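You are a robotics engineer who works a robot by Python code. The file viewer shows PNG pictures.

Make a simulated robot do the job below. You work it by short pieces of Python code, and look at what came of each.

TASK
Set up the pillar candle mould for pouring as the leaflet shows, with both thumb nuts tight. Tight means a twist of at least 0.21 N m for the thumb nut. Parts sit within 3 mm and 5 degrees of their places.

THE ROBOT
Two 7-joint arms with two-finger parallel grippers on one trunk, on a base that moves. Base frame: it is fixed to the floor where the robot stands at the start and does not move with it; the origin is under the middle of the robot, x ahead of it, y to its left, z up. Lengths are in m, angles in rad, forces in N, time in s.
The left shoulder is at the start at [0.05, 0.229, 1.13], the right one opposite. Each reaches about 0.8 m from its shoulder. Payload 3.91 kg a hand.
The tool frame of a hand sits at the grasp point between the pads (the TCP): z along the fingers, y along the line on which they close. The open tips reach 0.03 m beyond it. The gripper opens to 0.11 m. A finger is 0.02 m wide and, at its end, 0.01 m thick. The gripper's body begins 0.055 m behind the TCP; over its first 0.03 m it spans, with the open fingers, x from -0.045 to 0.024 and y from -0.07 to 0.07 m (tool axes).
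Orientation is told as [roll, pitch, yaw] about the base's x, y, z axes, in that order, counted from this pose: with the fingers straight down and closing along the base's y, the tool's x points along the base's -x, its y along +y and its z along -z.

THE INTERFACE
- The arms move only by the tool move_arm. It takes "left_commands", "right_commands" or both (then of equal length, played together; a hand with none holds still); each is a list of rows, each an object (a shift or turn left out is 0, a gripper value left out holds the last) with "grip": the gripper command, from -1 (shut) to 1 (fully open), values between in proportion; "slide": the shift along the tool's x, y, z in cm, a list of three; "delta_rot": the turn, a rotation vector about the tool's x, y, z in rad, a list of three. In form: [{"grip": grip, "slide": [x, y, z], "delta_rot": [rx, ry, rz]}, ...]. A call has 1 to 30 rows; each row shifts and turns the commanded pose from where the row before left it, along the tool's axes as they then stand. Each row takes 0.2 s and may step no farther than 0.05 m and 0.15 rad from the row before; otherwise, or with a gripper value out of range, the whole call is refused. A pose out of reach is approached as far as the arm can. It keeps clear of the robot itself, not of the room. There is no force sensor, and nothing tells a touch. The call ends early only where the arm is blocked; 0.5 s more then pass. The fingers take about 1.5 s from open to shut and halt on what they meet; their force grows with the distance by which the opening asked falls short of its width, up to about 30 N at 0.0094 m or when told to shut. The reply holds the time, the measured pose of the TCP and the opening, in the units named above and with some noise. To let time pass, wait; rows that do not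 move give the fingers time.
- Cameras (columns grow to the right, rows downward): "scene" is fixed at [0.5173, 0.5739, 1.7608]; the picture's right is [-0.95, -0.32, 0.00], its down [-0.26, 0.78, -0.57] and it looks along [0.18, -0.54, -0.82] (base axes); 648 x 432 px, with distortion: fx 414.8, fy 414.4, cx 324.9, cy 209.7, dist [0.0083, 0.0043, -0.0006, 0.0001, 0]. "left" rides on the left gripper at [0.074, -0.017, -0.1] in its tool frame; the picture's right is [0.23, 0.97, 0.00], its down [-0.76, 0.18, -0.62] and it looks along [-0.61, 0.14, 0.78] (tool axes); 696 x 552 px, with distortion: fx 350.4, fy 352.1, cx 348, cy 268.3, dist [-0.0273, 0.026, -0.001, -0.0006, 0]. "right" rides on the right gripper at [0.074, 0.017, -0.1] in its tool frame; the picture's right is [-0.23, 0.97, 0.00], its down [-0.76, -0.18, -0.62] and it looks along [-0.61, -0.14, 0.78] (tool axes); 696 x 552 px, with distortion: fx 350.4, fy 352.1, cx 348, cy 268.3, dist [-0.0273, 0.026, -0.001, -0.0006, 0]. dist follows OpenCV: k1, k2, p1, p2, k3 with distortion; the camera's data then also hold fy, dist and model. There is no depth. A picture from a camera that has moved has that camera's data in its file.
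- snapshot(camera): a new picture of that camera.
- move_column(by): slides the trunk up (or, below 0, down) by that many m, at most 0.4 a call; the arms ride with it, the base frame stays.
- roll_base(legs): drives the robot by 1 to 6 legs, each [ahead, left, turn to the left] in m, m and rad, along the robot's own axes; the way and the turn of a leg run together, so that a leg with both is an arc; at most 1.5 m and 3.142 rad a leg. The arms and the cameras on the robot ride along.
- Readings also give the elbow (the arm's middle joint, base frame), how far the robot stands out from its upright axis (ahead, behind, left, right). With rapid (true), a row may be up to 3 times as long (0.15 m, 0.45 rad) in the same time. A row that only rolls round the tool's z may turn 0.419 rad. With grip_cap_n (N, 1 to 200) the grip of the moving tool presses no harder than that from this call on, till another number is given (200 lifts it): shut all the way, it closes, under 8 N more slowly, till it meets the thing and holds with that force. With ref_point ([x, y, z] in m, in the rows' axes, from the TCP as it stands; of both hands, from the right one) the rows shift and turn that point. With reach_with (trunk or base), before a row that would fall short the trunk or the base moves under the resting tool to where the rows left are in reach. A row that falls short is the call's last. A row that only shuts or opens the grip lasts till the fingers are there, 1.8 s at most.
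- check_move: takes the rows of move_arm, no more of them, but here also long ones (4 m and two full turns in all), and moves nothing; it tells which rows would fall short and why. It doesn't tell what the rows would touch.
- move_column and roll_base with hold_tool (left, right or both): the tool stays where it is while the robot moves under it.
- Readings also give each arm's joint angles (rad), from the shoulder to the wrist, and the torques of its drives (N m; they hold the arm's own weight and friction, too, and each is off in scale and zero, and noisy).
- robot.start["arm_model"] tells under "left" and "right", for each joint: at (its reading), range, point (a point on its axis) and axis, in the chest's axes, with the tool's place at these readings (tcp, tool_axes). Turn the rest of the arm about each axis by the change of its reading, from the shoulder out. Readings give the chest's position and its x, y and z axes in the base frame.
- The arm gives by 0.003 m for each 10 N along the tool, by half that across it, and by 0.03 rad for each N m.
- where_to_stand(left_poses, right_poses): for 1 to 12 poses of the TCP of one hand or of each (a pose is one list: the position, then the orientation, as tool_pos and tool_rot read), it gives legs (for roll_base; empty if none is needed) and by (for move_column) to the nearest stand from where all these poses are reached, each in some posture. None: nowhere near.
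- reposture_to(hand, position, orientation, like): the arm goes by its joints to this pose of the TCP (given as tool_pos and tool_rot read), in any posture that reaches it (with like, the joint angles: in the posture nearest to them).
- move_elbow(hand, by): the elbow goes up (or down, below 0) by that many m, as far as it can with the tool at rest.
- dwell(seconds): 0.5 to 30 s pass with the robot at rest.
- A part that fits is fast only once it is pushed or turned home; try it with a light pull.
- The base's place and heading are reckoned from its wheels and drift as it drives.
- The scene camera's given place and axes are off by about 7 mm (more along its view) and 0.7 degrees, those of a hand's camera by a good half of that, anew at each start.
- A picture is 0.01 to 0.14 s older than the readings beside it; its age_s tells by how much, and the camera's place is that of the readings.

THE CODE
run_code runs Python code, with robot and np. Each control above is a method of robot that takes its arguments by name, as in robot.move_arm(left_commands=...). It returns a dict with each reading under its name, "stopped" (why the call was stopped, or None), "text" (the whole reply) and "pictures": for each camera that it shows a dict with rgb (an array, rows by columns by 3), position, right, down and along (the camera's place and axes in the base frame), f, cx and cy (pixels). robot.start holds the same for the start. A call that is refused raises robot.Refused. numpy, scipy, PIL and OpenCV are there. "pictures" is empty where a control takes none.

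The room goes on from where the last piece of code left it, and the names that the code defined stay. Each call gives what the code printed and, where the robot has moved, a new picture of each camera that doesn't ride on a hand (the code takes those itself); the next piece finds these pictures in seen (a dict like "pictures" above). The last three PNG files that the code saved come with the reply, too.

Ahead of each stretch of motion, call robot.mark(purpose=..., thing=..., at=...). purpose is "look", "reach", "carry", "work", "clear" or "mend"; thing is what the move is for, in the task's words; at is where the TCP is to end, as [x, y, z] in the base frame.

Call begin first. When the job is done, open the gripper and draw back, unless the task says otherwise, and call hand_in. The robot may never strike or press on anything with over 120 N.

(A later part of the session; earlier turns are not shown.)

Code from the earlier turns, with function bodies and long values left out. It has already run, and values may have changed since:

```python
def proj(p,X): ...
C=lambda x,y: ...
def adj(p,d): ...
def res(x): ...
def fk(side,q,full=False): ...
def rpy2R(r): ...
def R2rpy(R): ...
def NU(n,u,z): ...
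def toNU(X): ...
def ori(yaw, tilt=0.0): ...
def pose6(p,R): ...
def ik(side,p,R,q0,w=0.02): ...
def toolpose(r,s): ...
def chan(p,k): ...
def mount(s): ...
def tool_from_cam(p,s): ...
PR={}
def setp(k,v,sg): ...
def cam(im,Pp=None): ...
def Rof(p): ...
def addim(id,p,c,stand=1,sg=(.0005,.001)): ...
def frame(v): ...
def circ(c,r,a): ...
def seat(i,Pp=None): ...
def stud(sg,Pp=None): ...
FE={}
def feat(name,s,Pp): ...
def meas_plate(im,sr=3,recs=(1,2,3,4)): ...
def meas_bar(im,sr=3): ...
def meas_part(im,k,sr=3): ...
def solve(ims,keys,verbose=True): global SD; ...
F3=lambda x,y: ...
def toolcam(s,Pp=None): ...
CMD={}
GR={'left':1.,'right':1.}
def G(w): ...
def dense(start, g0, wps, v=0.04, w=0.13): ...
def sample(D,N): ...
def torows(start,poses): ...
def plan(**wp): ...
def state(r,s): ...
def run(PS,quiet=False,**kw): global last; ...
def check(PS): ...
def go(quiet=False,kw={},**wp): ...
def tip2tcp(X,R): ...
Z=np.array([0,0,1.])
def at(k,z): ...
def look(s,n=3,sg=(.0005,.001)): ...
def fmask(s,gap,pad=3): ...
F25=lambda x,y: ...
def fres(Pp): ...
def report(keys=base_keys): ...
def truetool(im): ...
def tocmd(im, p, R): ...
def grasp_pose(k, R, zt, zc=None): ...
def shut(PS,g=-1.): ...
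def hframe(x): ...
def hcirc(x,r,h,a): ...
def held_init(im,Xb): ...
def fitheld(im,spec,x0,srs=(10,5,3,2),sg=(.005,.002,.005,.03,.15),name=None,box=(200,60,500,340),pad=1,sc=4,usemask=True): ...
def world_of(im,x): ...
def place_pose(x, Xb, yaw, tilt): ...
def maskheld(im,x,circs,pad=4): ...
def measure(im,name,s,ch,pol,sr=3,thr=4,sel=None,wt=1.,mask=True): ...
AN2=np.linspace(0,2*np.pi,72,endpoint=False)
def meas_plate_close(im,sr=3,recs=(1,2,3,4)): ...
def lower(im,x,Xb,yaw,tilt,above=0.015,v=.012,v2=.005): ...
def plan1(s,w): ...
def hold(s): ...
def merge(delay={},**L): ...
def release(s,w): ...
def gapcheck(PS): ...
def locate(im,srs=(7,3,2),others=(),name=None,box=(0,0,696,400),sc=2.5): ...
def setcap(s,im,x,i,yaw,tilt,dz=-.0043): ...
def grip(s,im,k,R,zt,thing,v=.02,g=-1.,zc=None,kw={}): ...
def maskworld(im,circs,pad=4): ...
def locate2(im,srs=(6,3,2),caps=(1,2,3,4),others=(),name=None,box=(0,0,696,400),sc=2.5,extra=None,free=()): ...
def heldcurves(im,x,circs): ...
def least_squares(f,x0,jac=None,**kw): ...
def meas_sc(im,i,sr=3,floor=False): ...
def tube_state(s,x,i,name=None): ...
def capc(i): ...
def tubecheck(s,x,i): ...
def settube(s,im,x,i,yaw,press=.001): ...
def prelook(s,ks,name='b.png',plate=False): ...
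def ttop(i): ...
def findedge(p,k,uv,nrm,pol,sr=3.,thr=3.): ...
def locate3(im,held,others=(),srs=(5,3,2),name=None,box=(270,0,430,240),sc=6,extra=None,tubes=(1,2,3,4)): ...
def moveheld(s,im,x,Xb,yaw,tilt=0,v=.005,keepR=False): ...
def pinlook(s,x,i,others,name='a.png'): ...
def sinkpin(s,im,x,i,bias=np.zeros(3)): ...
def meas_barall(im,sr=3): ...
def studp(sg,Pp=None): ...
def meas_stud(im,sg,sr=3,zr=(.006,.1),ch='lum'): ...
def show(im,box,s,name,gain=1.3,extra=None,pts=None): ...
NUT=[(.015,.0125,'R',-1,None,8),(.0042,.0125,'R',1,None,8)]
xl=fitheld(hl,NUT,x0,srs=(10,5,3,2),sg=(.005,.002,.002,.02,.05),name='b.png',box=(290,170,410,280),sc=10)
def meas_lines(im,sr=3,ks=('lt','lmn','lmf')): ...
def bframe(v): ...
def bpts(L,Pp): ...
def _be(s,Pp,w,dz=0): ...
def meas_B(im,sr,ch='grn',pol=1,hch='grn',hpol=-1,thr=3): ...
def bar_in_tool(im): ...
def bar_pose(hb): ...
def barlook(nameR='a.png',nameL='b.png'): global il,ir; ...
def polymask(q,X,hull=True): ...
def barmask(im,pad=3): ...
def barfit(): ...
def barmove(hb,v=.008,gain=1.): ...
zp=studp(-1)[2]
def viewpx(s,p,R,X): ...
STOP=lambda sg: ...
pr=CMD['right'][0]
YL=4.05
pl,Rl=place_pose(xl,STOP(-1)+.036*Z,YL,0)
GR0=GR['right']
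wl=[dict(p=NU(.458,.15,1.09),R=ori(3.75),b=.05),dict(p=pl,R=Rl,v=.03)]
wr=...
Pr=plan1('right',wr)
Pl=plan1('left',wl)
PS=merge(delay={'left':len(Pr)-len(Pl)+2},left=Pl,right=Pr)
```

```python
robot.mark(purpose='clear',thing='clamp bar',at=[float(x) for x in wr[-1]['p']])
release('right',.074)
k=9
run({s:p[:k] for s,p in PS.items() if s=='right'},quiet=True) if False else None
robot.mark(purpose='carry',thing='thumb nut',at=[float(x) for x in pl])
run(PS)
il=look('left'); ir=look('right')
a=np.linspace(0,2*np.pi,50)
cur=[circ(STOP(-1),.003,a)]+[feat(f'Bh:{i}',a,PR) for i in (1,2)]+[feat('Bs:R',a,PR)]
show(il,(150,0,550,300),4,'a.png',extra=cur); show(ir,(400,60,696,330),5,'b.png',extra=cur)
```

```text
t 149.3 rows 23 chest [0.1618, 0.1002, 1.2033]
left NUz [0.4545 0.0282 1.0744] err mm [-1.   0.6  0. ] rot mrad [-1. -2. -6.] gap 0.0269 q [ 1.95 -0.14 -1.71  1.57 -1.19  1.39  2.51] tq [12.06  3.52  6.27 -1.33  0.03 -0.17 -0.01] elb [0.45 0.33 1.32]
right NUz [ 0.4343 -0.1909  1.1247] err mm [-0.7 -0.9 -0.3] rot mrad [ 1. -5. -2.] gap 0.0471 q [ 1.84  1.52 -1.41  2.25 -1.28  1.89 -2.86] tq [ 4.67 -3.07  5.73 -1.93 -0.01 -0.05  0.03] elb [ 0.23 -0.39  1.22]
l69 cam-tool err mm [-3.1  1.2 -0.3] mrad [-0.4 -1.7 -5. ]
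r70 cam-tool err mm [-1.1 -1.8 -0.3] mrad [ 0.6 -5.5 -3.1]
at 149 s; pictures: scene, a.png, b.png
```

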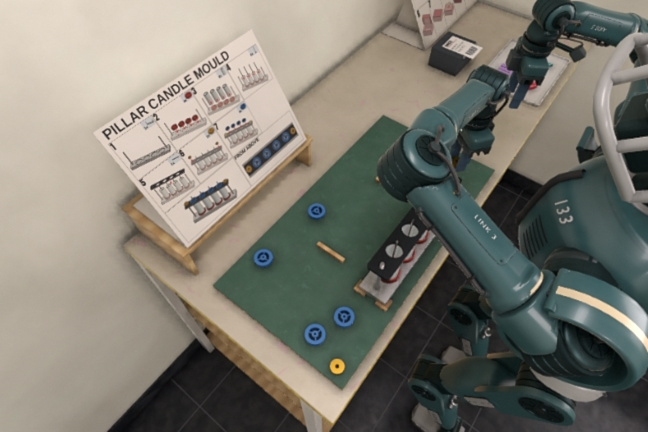

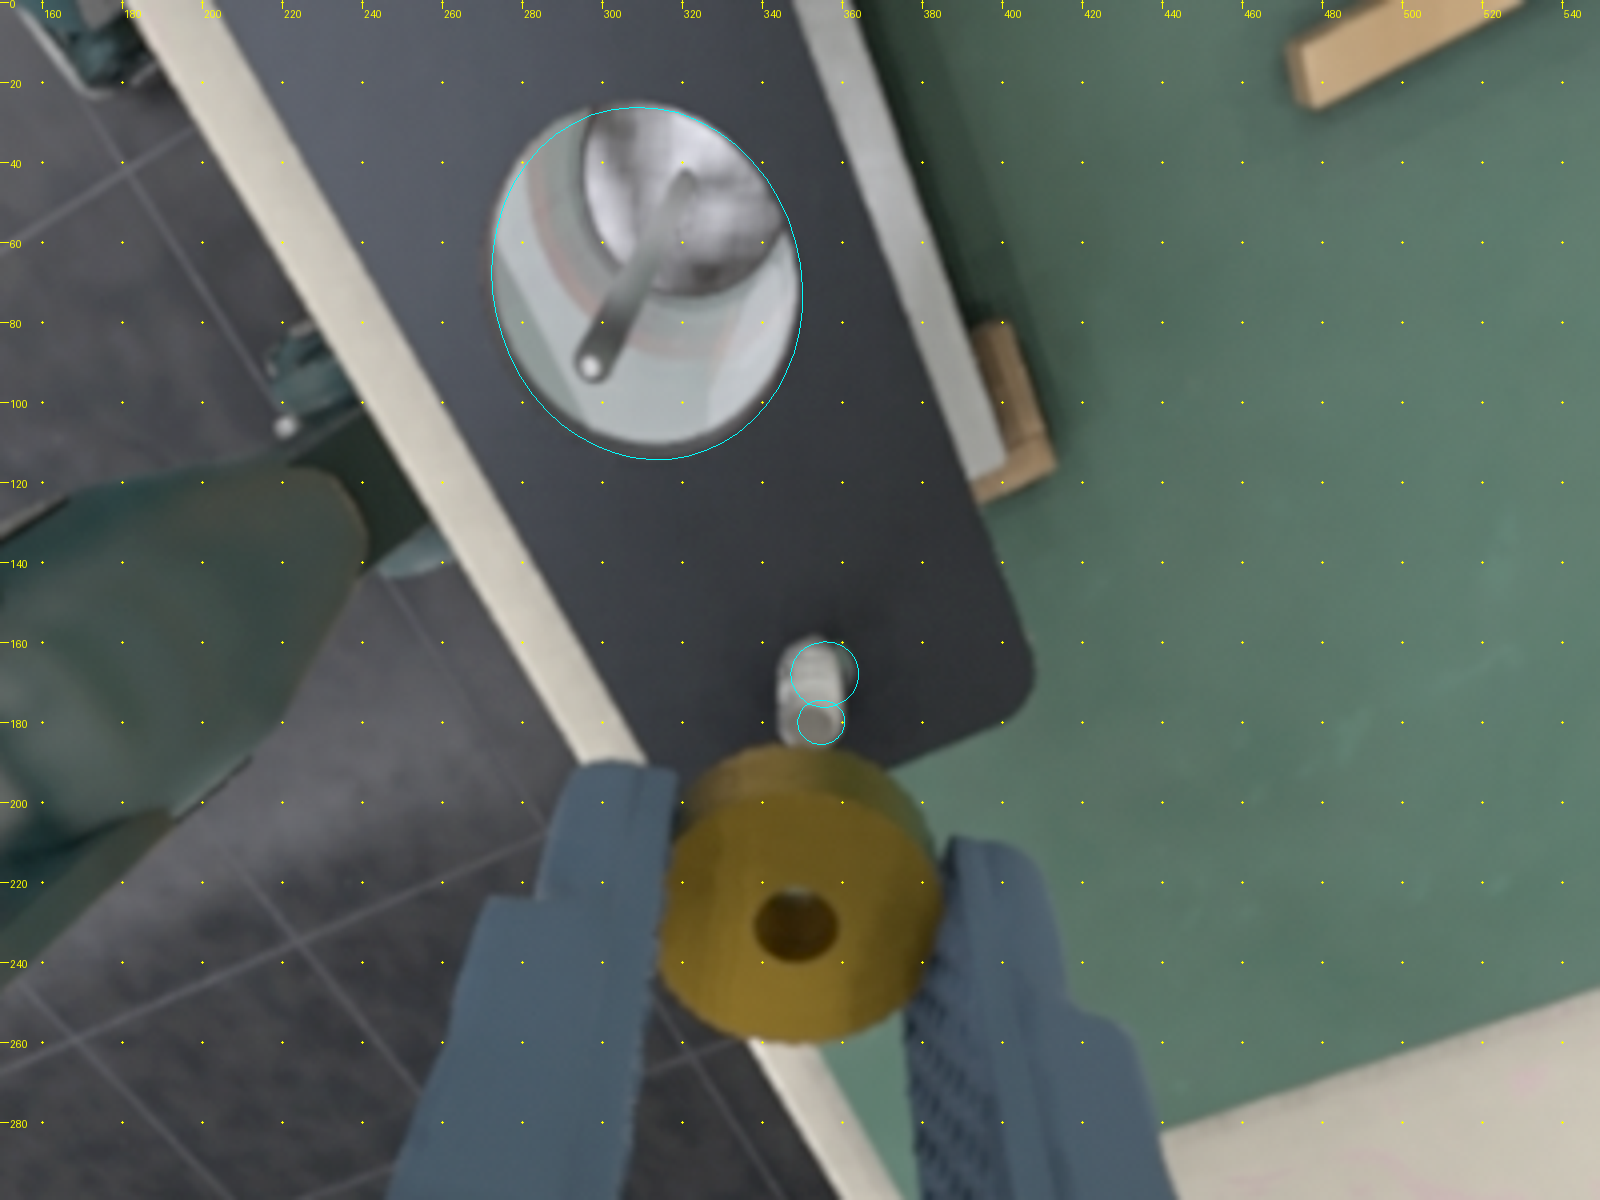

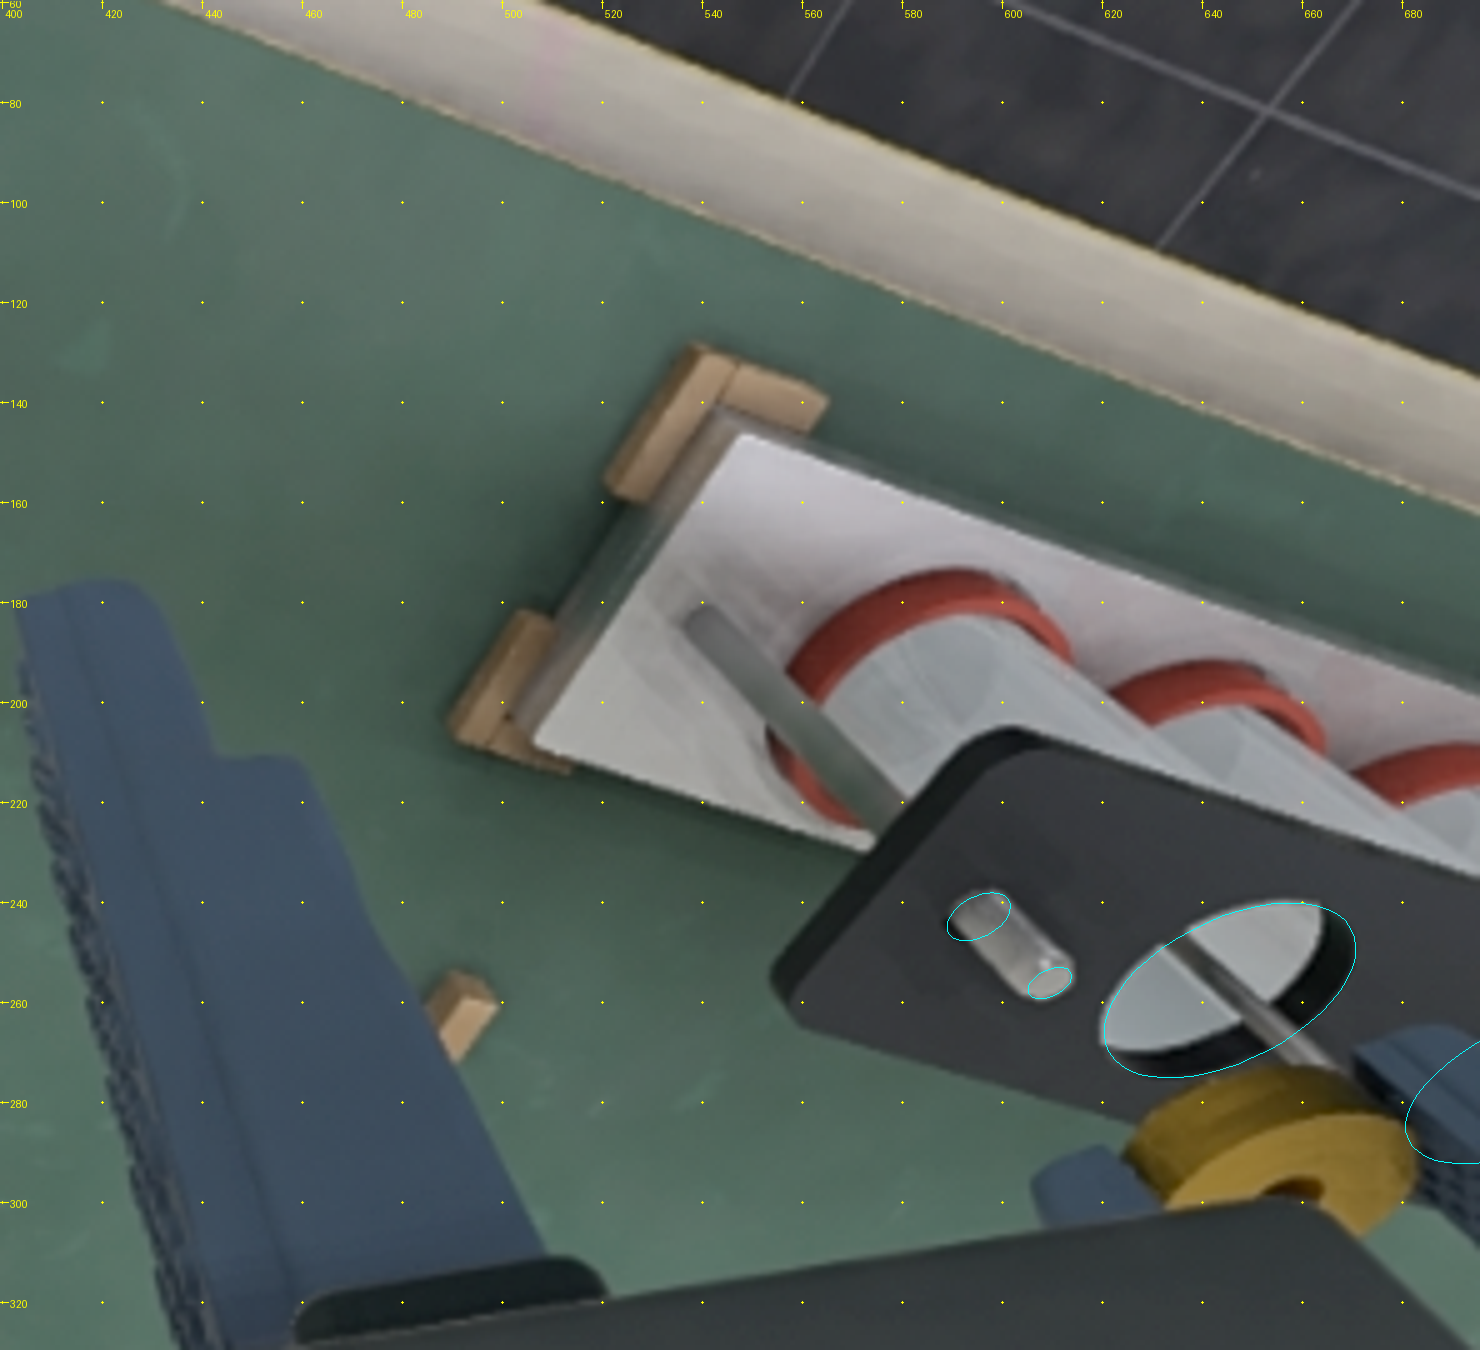

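```python
BAR_DOWN=True
for sg in(-1,1):
    setp(f'sT{sg}',STOP(sg),[.0005,.0005,.0005])
    FE[f'sTc{sg}']=(lambda s,Pp,sg=sg: circ(Pp[f'sT{sg}'],.003,s))
    FE[f'sTd{sg}']=(lambda s,Pp,sg=sg: circ(Pp[f'sT{sg}']-.001*Z,.004,s))
def meas_studtop(im,sg,sr=3):
    q=cam(im); T=PR[f'sT{sg}']; d=T-q['position']; t=np.cross(d,Z); t/=np.linalg.norm(t); zs=np.linspace(-.016,-.002,14)
    for side in(-1,1):
        nm=f'sU{sg}{side}{im["id"]}:x'
        FE[nm]=(lambda s,Pp,sg=sg,tt=t*side: Pp[f'sT{sg}']+tt*.004+s[:,None]*Z)
        X=FE[nm](zs,PR); c=(X-q['position'])@q['_R']; k=(c[:,2]>.03)&(abs(c[:,0])<1.05*c[:,2])&(abs(c[:,1])<.8*c[:,2])
        if k.sum()<5: continue
        s_=zs[k]; X=X[k]; uv=proj(q,X); tg=proj(q,X+1e-4*Z)-uv; tg/=np.linalg.norm(tg,axis=1)[:,None]; nr=np.c_[tg[:,1],-tg[:,0]]
        nr*=np.sign(((proj(q,X+1e-4*t*side)-uv)*nr).sum(1))[:,None]
        m,ok,st=findedge(im['p'],'lum',uv,nr,-1,sr,8); M=im['mask']
        ok&=M[np.clip(uv[:,1],0,551).astype(int),np.clip(uv[:,0],0,695).astype(int)]==0
        if ok.sum()>=4: im['obs'][nm]=(s_[ok],m[ok],nr[ok],.7)
        else: im['obs'].pop(nm,None)
    az=np.arctan2(d[1],d[0]); a=az+np.linspace(-.6,.6,8)
    measure(im,f'sTc{sg}',a,'lum',-1,sr,8,wt=.7)
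def meas_bar(im,sr,holes=(1,2,3,4)):
    q=cam(im); o,R=bframe(PR['BP']); c=R.T@(q['position']-o)
    face={'f':c[0]>.028,'n':c[0]<-.028,'l':c[1]>.168,'r':c[1]<-.168}
    for w in 'fnlr':
        s=np.linspace(-.93,.93,120) if w in 'fn' else np.linspace(-.7,.7,20)
        nm=f'B{"b" if face[w] else "e"}{w}:x'
        measure(im,nm,s,'lum',1,sr,10)
    for i in holes:
        measure(im,f'Bh:{i}',AN2,'lum',-1,sr,15,sel='near'); measure(im,f'Bu:{i}',AN2,'lum',-1,sr,15,sel='far')
def pinmask(im):
    for i in range(1,5): maskworld(im,[(seat(i),.004),(seat(i)+.149*Z,.004)],2)
def standfit(ims,held={},studs=(),keys=('BP',),other={},holes=(1,2,3,4),srs=(5,3,2),extra=None):
    for sr in srs:
        for im in ims:
            im['mask']=fmask(im['cam'],im['gap'],2)
            if im['cam'] in held: maskheld(im,*held[im['cam']],3)
            for cs in other.get(im['cam'],[]): maskworld(im,cs,3)
            f=im['mask'].copy()
            for sg in studs: meas_studtop(im,sg,min(sr,3))
            pinmask(im)
            for sg in(-1,1): maskworld(im,[(STOP(sg),.005),(STOP(sg)-.02*Z,.005)],2)
            meas_bar(im,sr,holes)
            im['mask']=np.maximum(im['mask'],barmask(im))
            for i in range(1,5): maskworld(im,[(seat(i),.027),(seat(i)+.0126*Z,.027),(ttop(i),.0221)],1)
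            meas_plate_close(im,min(sr,3),recs=()); meas_lines(im,min(sr,3))
            im['mask']=f
            if extra: extra(im,sr)
        solve([im['id'] for im in ims],list(keys),verbose=sr==srs[-1])
    print('e',[(PR['e_'+im['id']]*1e3).round(1) for im in ims])
o,R=bframe(PR['BP'])
setp('BP',np.r_[o[:2],zp+.106,PR['BP'][3],0,0],[.001,.001,.0005,.004,.001,.001])
xl=fitheld(il,NUT,xl,srs=(3,2),sg=(.001,.001,.001,.01,.03),name='c.png',box=(290,170,410,280),sc=8)
pL,RL=truetool(il)
handhull=lambda p:[(p+.035*Z*-1,.033),(p+.05*Z,.045),(p+.06*Z,.09),(p+.25*Z,.09)]
standfit([il,ir],held={'left':(xl,[(.015,0),(.015,.0125)])},studs=(-1,),keys=('BP','sT-1'),other={'right':[handhull(pL)[:2],handhull(pL)[2:]]})
print('sT-STOP',toNU(PR['sT-1']-STOP(-1))*1e3,SD['sT-1']*1e3,'BP',toNU(PR['BP'][:3]),PR['BP'][3:])
o,up=world_of(il,xl); print('nut-stud',toNU(o-PR['sT-1'])*1e3,'up',toNU(up))
show(il,(150,0,550,300),4,'a.png'); show(ir,(400,60,696,330),5,'b.png')
```

```text
held l69 mm [ 0.61  0.11 32.64] rot [0.    0.005] sd [ 0.5  0.1  0.6  8.5 13.2] n 111 med 0.06
{'l69': (216, 0.19), 'r70': (249, 0.15)}
e [array([ 0.6, -0.8, -0.2, -0.5, -0.2, -0. ]), array([-0.2,  0.4, -0.3, -0.7, -1.5,  0.1])]
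sT-STOP [-0.1211  0.296  -0.0094] [0.281  0.353  0.3889] BP [0.4561 0.1767 0.9876] [-0.3265 -0.0003  0.0002]
nut-stud [-1.8809  0.4542 35.5662] up [-0.0053 -0.0023  1.    ]
at 149 s; pictures: c.png, a.png, b.png
```

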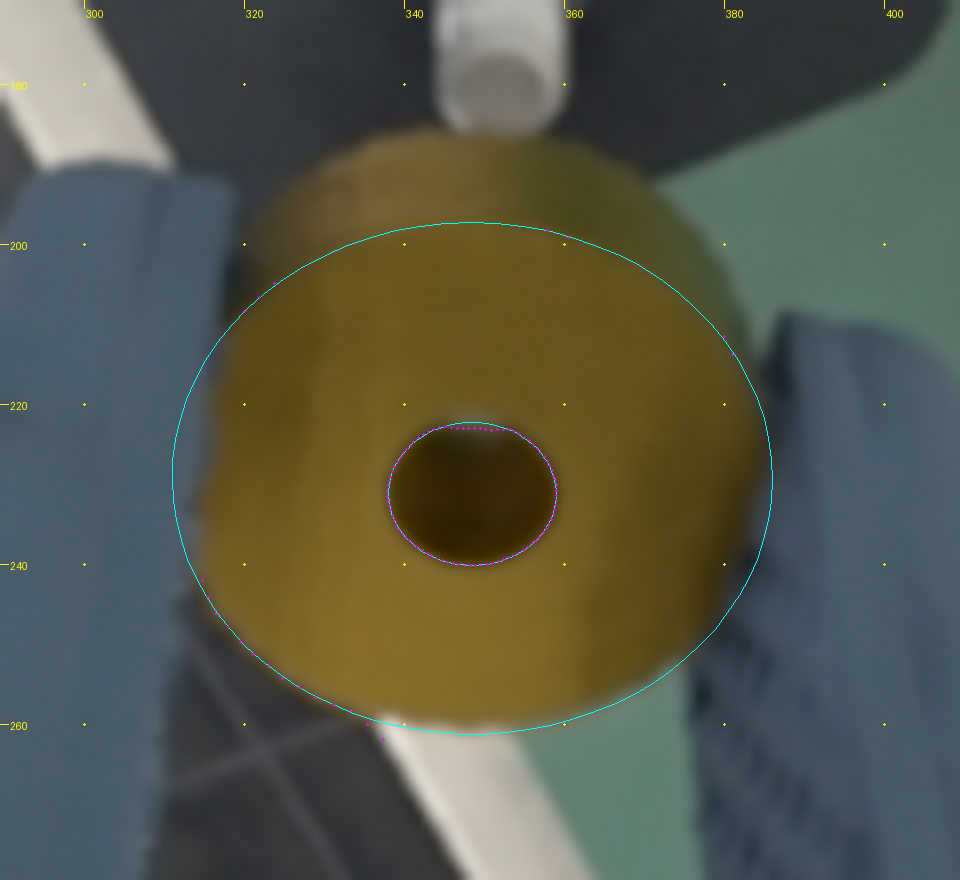

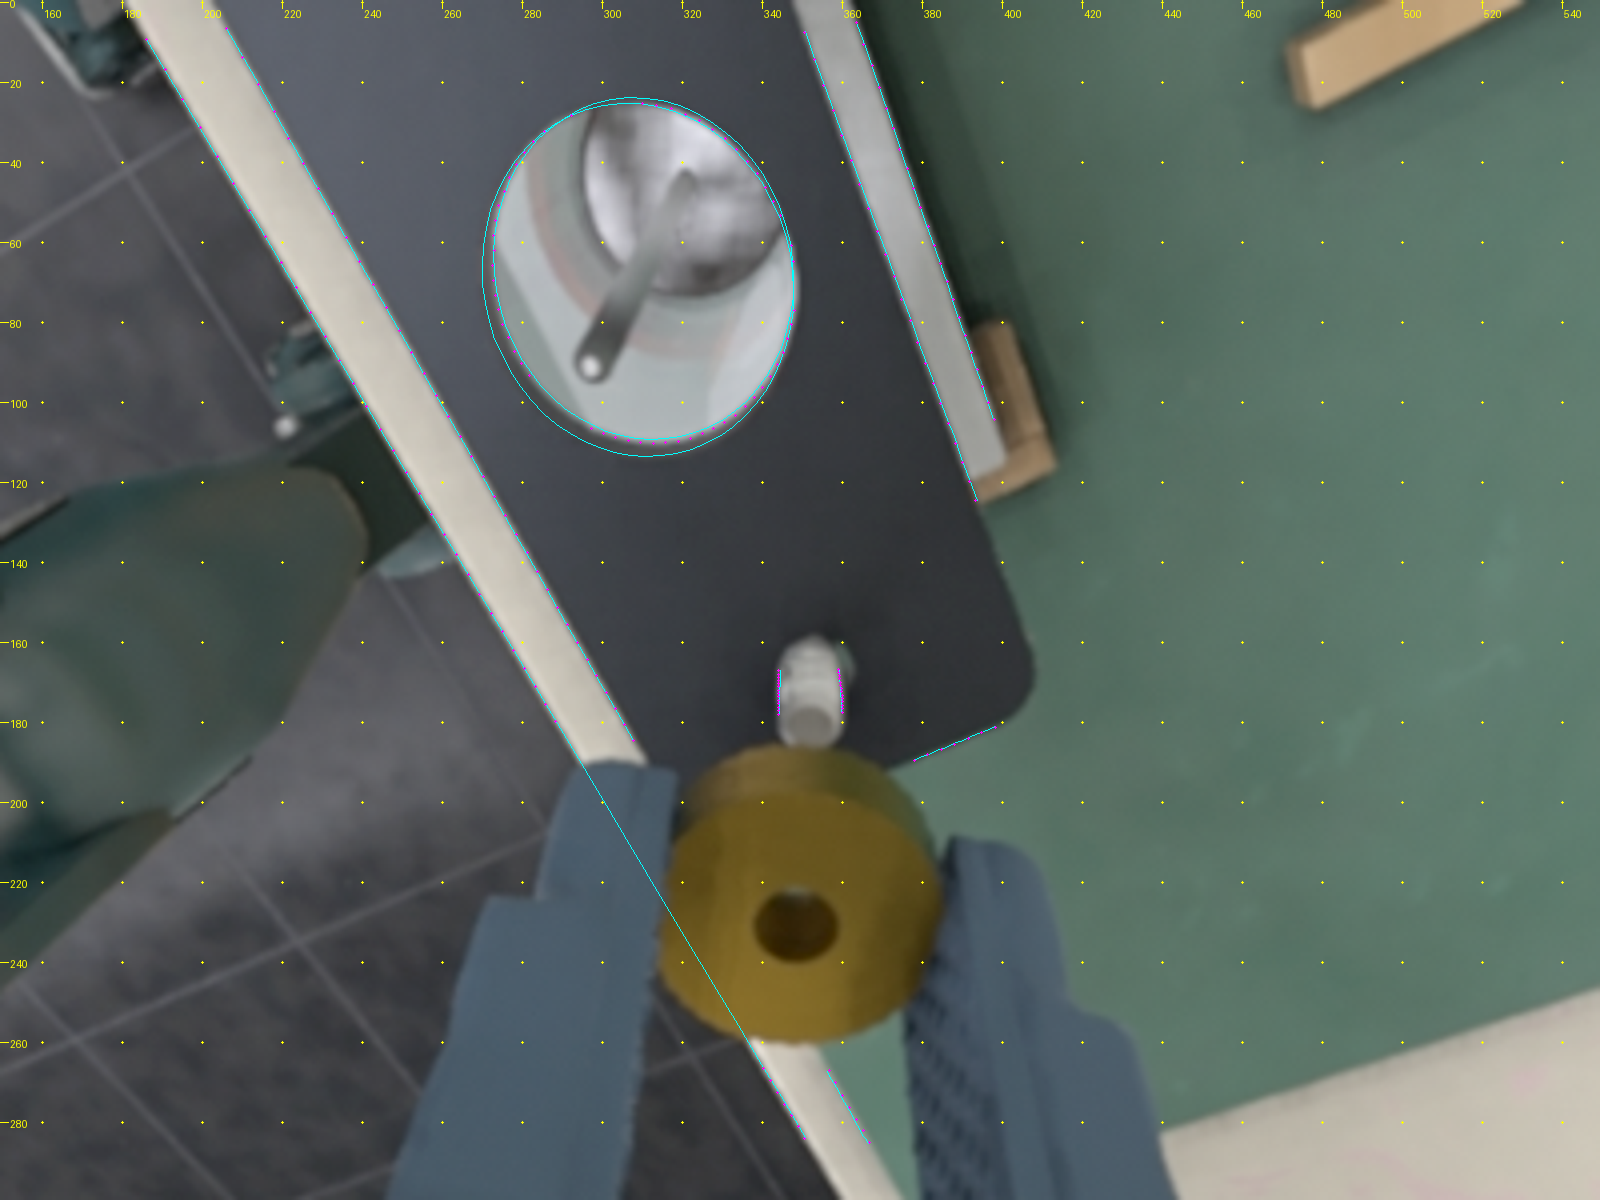

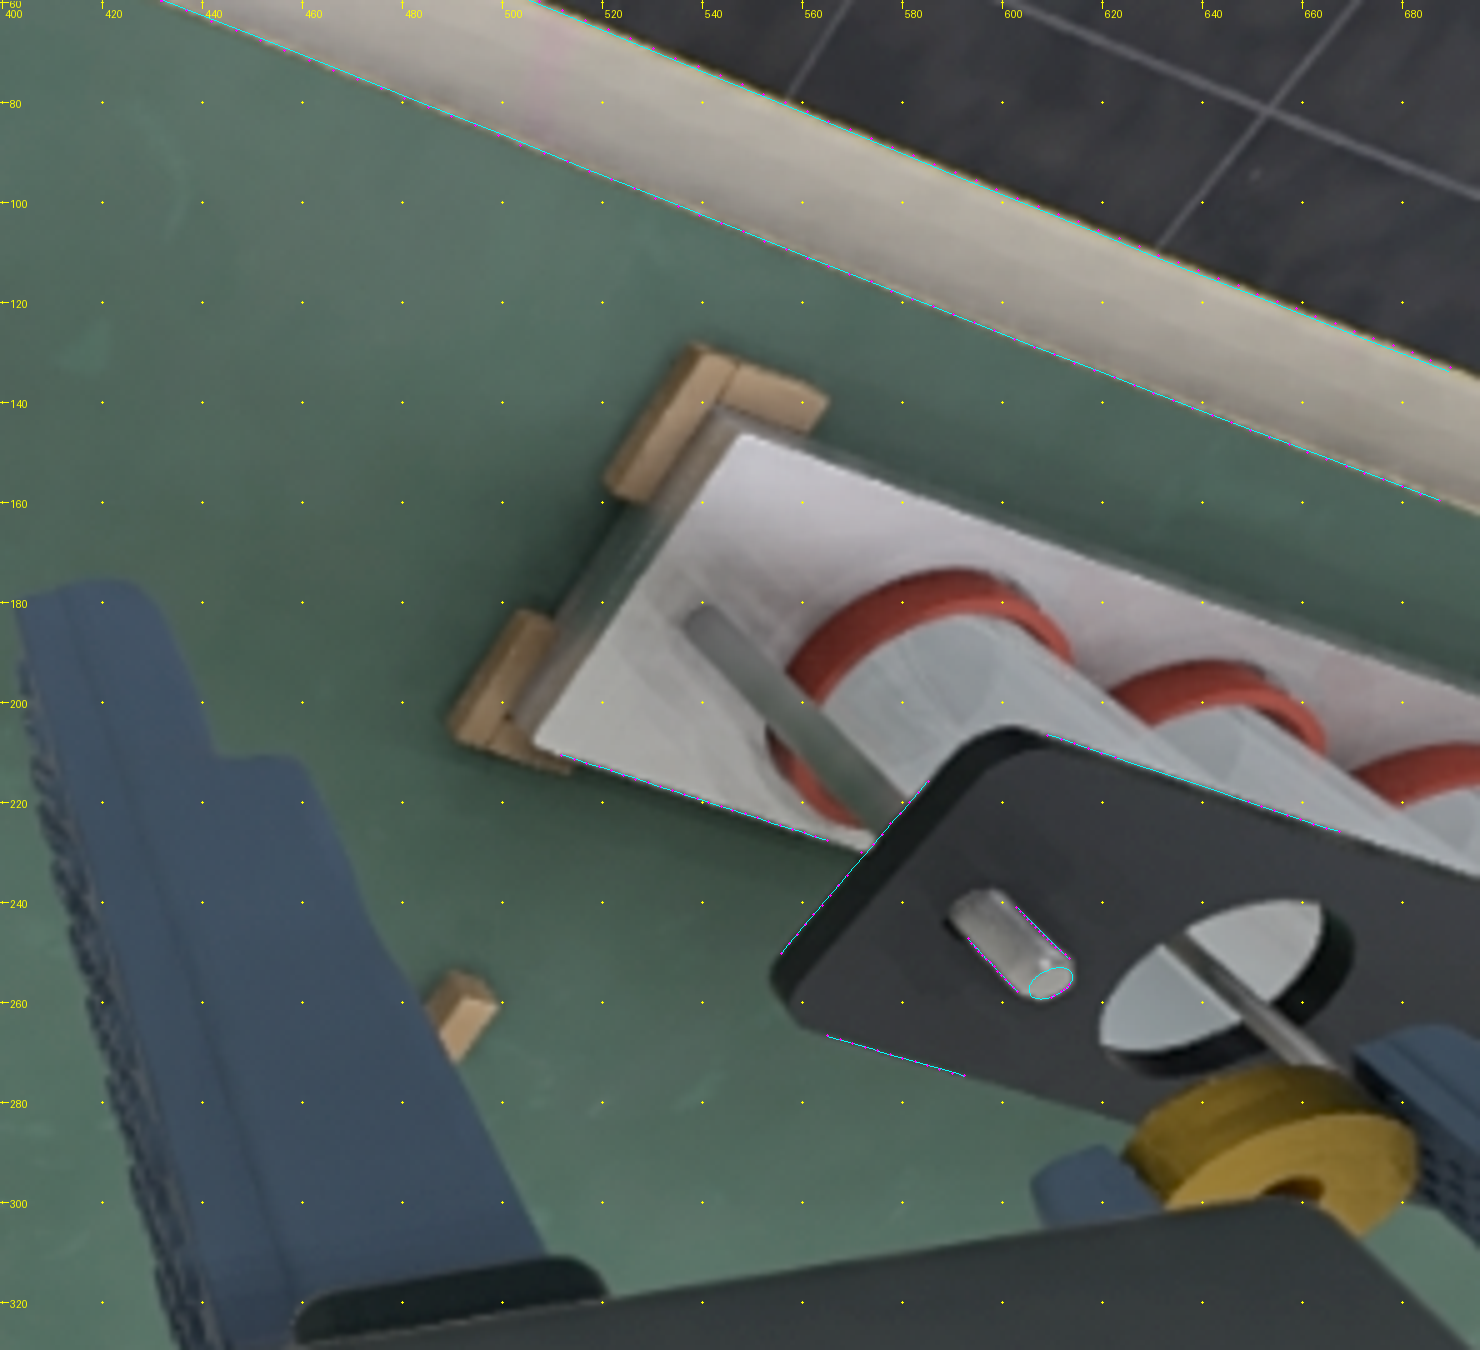

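```python
YL=4.4
w=moveheld('left',il,xl,PR['sT-1']+.003*Z,YL,v=.012)
robot.mark(purpose='carry',thing='thumb nut',at=[float(x) for x in w['p']])
go(left=[w])
def nutlook(sg,right=True,name='a.png'):
    global il,ir,xl
    il=look('left'); ims=[il]
    xl=fitheld(il,NUT,xl,srs=(3,2),sg=(.0007,.001,.0007,.01,.02))
    pL,RL=truetool(il)
    if right: ir=look('right'); ims.append(ir)
    standfit(ims,held={'left':(xl,[(.015,0),(.015,.0125)])},keys=(),other={'right':[handhull(pL)[:2],handhull(pL)[2:]]})
    o,up=world_of(il,xl); print('nut-stud',toNU(o-PR[f'sT{sg}'])*1e3,'up',toNU(up))
    a=np.linspace(0,6.3,60); cur=[circ(o,.015,a),circ(o+.0125*up,.015,a),circ(o+.0125*up,.0042,a)]
    show(il,(150,0,550,300),3,name)
    if right: show(ir,(540,190,696,320),8,'b.png',extra=cur)
    return o
o=nutlook(-1)
```

```text
t 150.6 rows 5 chest [0.1618, 0.1001, 1.2033]
left NUz [0.4558 0.028  1.0422] err mm [-1.8  0.9  0.4] rot mrad [ 0. -2. -2.] gap 0.0269 q [ 1.93 -0.16 -1.8   1.58 -1.2   1.3   2.87] tq [11.99  2.65  6.03 -1.71  0.09 -0.07 -0.05] elb [0.45 0.32 1.31]
l71 cam-tool err mm [-3.2  1.3  0.3] mrad [ 0.1 -0.9 -0.8]
held l71 mm [ 0.69  0.12 32.58] rot [0.   0.01] sd [ 0.4  0.1  0.4  8.7 11.5] n 85 med 0.05
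r72 cam-tool err mm [-1.1 -1.8 -0.3] mrad [ 0.9 -5.6 -3.3]
{'l71': (160, 0.14), 'r72': (195, 0.23)}
e [array([ 0.5, -0.1, -0. , -0.5,  0.2,  0.1]), array([-0. ,  0.3, -0.1, -0.5, -1.2,  0.2])]
nut-stud [-0.5297  0.7057  3.9225] up [-0.0001 -0.004   1.    ]
at 151 s; pictures: scene, a.png, b.png
```

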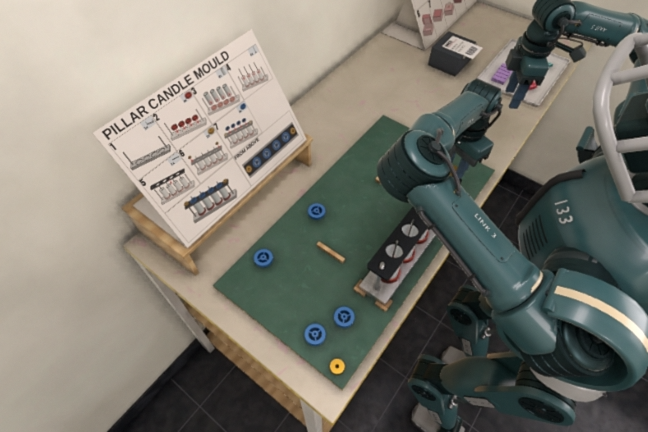

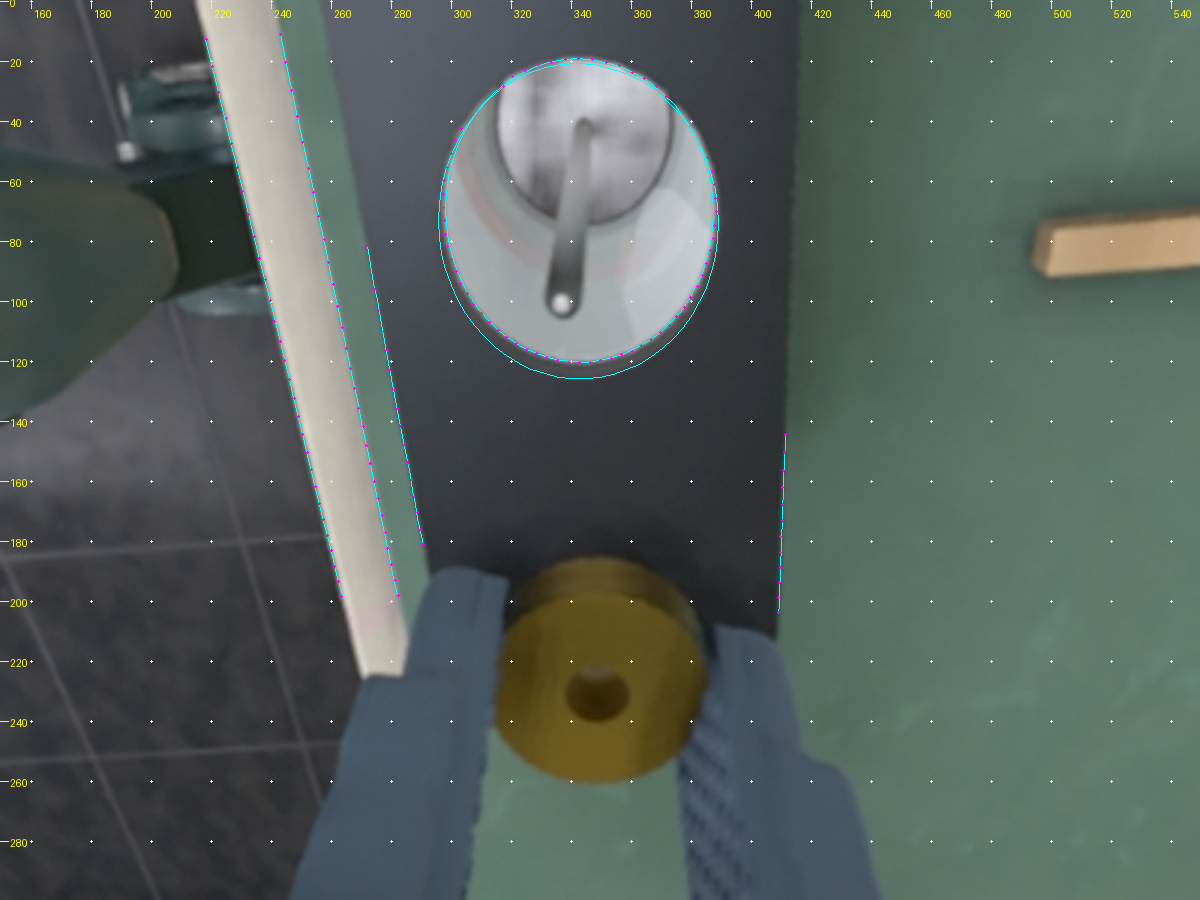

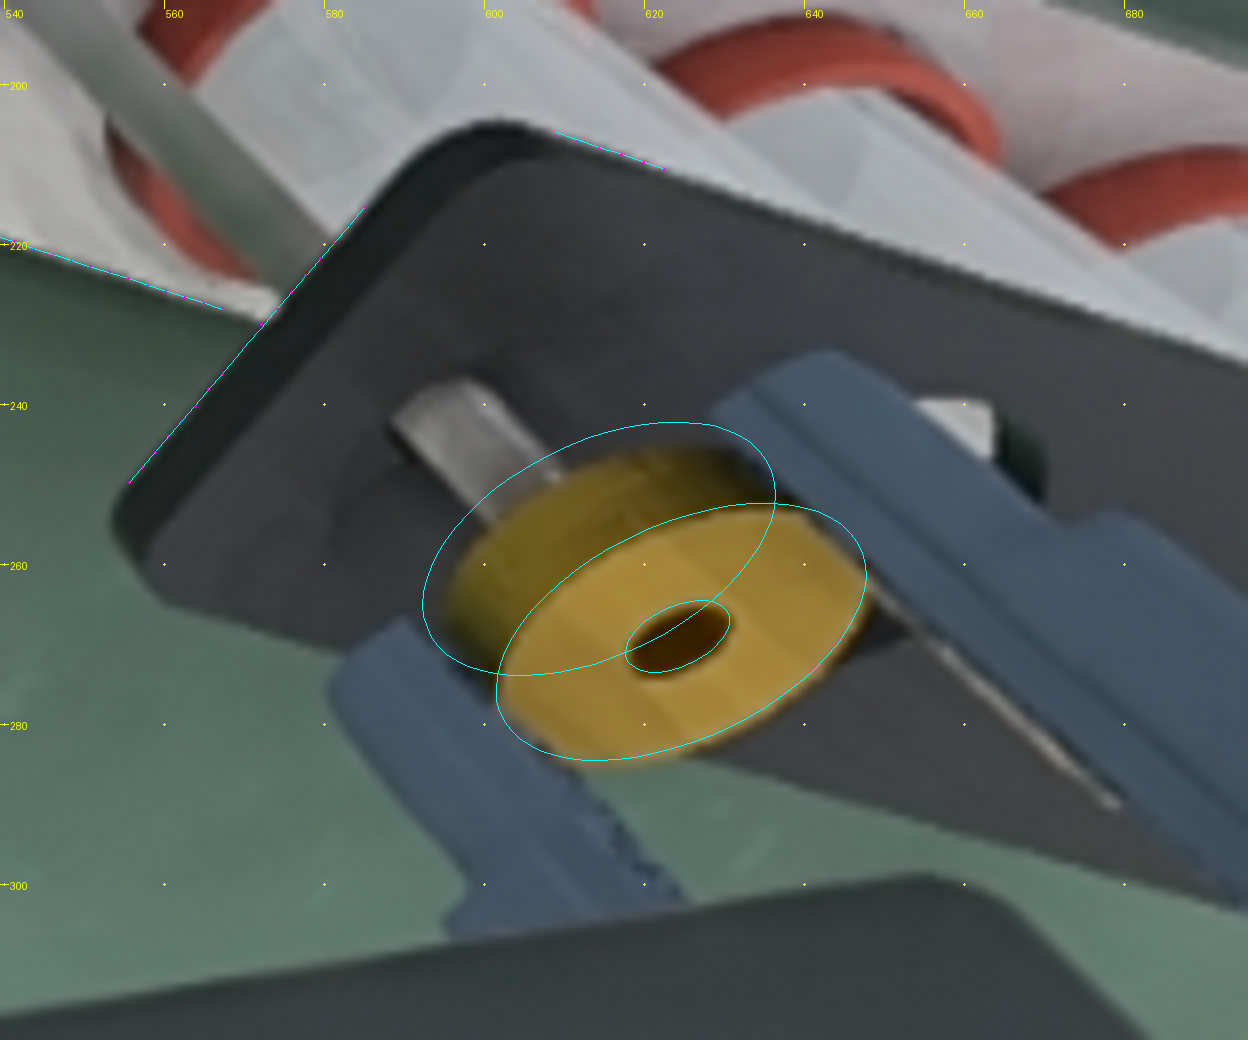

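```python
w=moveheld('left',il,xl,PR['sT-1']-.003*Z,YL,v=.002,keepR=True)
w0=dict(p=w['p']+.005*Z,v=.002,b=.0005)
go(left=[w0,w])
o=nutlook(-1)
```

```text
t 152.0 rows 6 chest [0.1618, 0.1001, 1.2033]
left NUz [0.4557 0.0272 1.036 ] err mm [-2.5  0.8  1.1] rot mrad [ 0. -2. -4.] gap 0.0269 q [ 1.92 -0.17 -1.81  1.58 -1.21  1.28  2.87] tq [11.81  2.59  5.89 -1.26  0.   -0.15  0.03] elb [0.45 0.32 1.3 ]
l73 cam-tool err mm [-2.5  0.9  1.5] mrad [-0.   0.4 -3. ]
held l73 mm [ 0.67  0.13 32.57] rot [-0.     0.006] sd [ 0.4  0.1  0.5  8.8 11.1] n 75 med 0.07
r74 cam-tool err mm [-1.  -1.9 -0.4] mrad [ 1.  -5.6 -3.4]
{'l73': (158, 0.12), 'r74': (195, 0.24)}
e [array([-0. ,  0.3, -0.8, -0.5, -0.8,  0.1]), array([-0.1,  0.4, -0.1, -0.5, -1.2,  0.2])]
nut-stud [ 0.1632 -0.0889 -2.5852] up [ 0.001  -0.0006  1.    ]
at 152 s; pictures: scene, a.png, b.png
```

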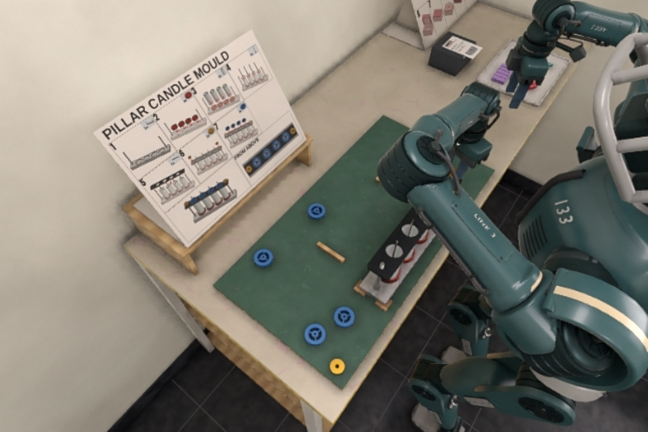

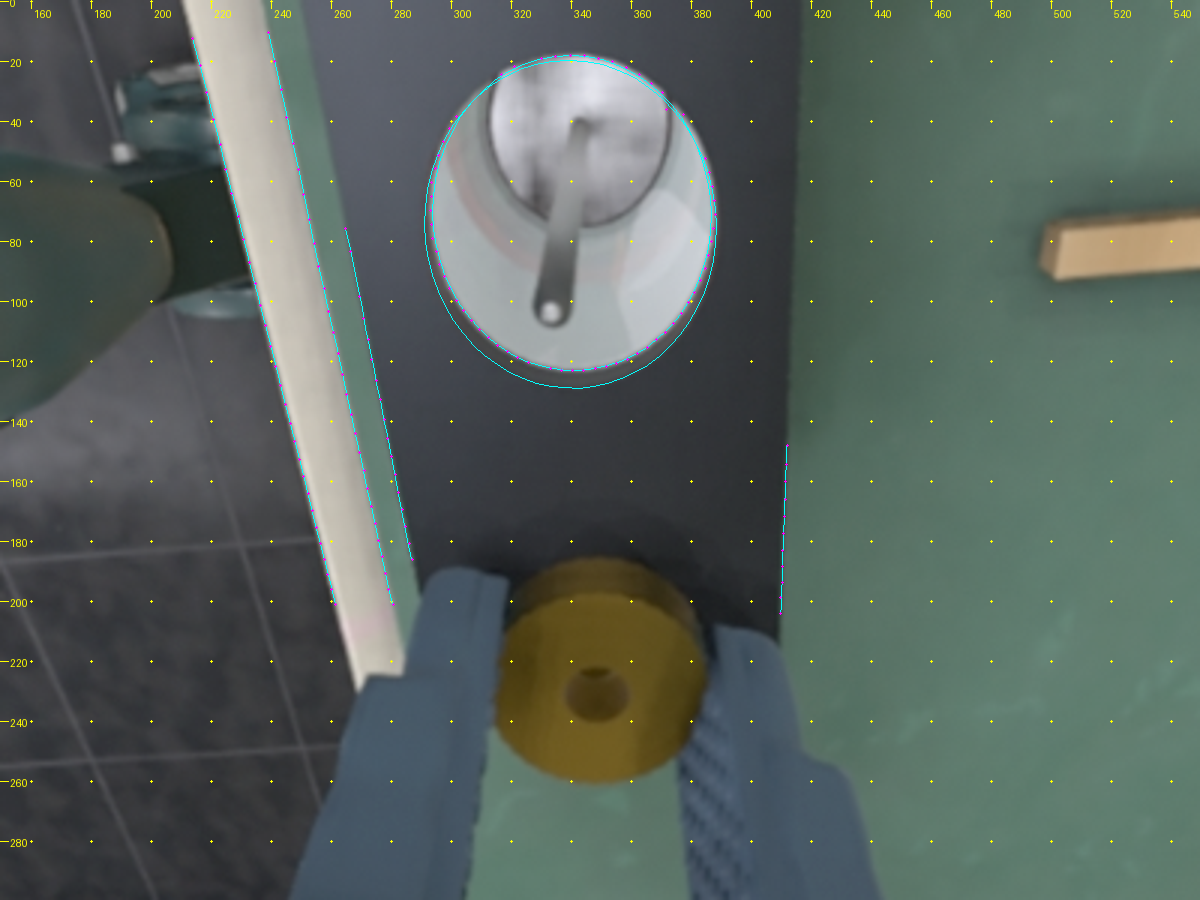

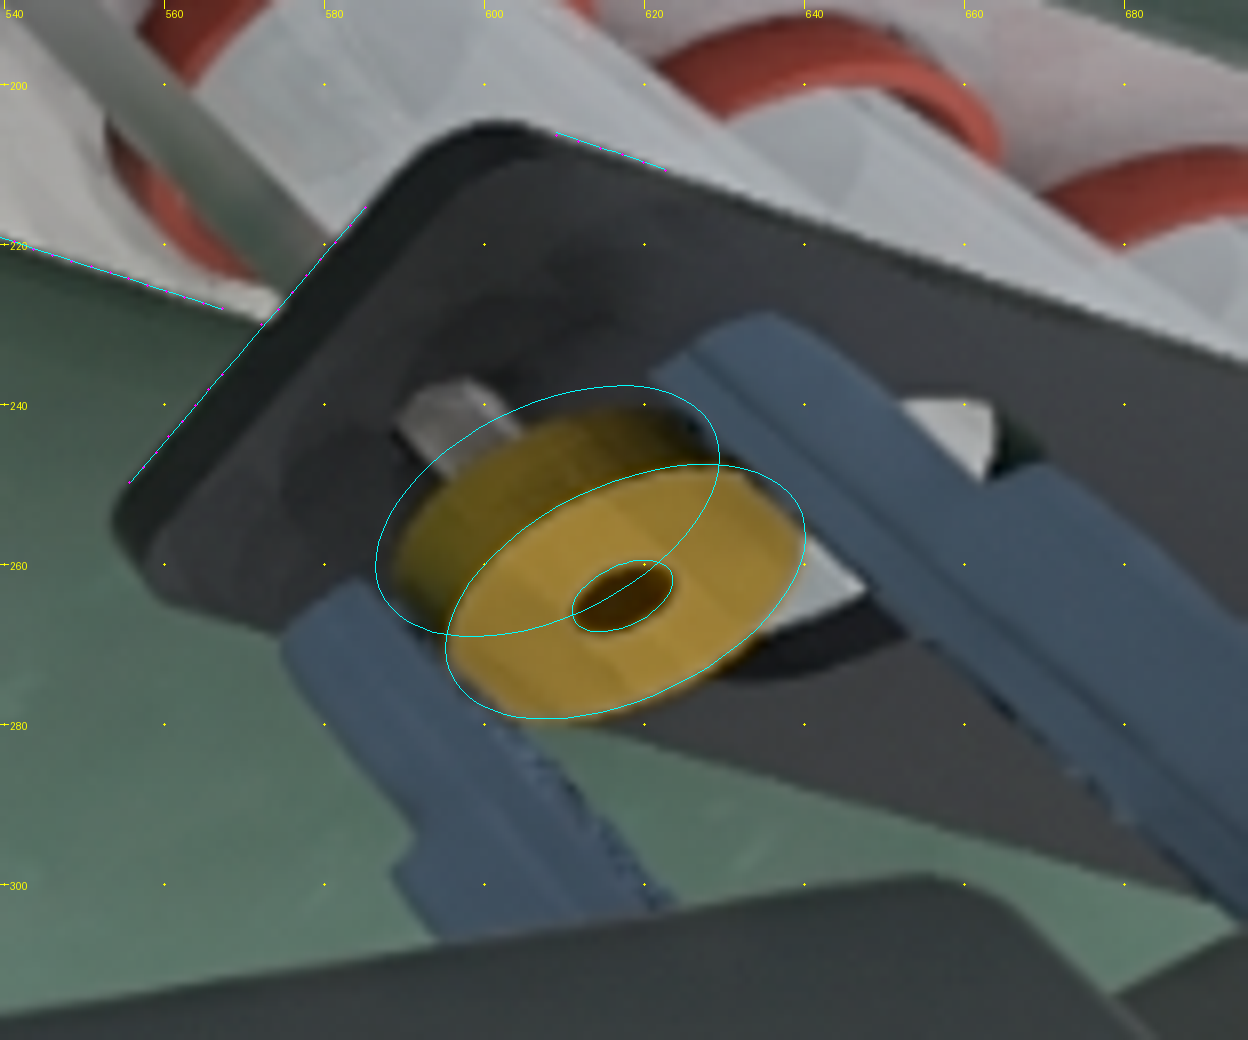

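```python
def tqs(s,n=8):
    T=np.array([robot.snapshot(camera='scene')[s+'_joint torques'] for i in range(n)]); return T.mean(0),T.std(0)
try:
    print(tqs('left'))
except Exception as e: print('no readings in snapshot',e)
go(left=[dict(p=CMD['left'][0]-.003*Z,v=.002)])
o=nutlook(-1)
print(tqs('left'))
```

```text
no readings in snapshot 'left_joint torques'
t 152.7 rows 3 chest [0.1618, 0.1001, 1.2033]
left NUz [0.4559 0.0278 1.0315] err mm [-2.3  1.4 -0.4] rot mrad [ 0. -2. -4.] gap 0.0269 q [ 1.92 -0.17 -1.81  1.58 -1.21  1.28  2.87] tq [11.65  2.57  5.79 -1.31 -0.01 -0.18  0.04] elb [0.45 0.32 1.3 ]
l75 cam-tool err mm [-3.5  0.1  0.8] mrad [ 0.9  0.3 -3.8]
held l75 mm [ 0.59  0.15 32.67] rot [-0.001  0.003] sd [ 0.4  0.1  0.5  8.6 10.7] n 93 med 0.13
r76 cam-tool err mm [-1.  -1.9 -0.4] mrad [ 1.  -5.6 -3.4]
{'l75': (151, 0.14), 'r76': (173, 0.29)}
e [array([ 1. ,  0.7, -0.5, -0.5, -1. ,  0.4]), array([-0.1,  0.1, -0.2, -0.8, -1. , -0. ])]
nut-stud [ 0.1064 -0.2406 -6.0947] up [0.0007 0.0013 1.    ]
Traceback (most recent call last):
  File "code78", line 9, in <module>
    print(tqs('left'))
          ~~~^^^^^^^^
  File "code78", line 3, in tqs
    T=np.array([robot.snapshot(camera='scene')[s+'_joint torques'] for i in range(n)]); return T.mean(0),T.std(0)
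                ~~~~~~~~~~~~~~~~~~~~~~~~~~~~~~^^^^^^^^^^^^^^^^^^^^
KeyError: 'left_joint torques'
at 153 s; pictures: scene, a.png, b.png
```

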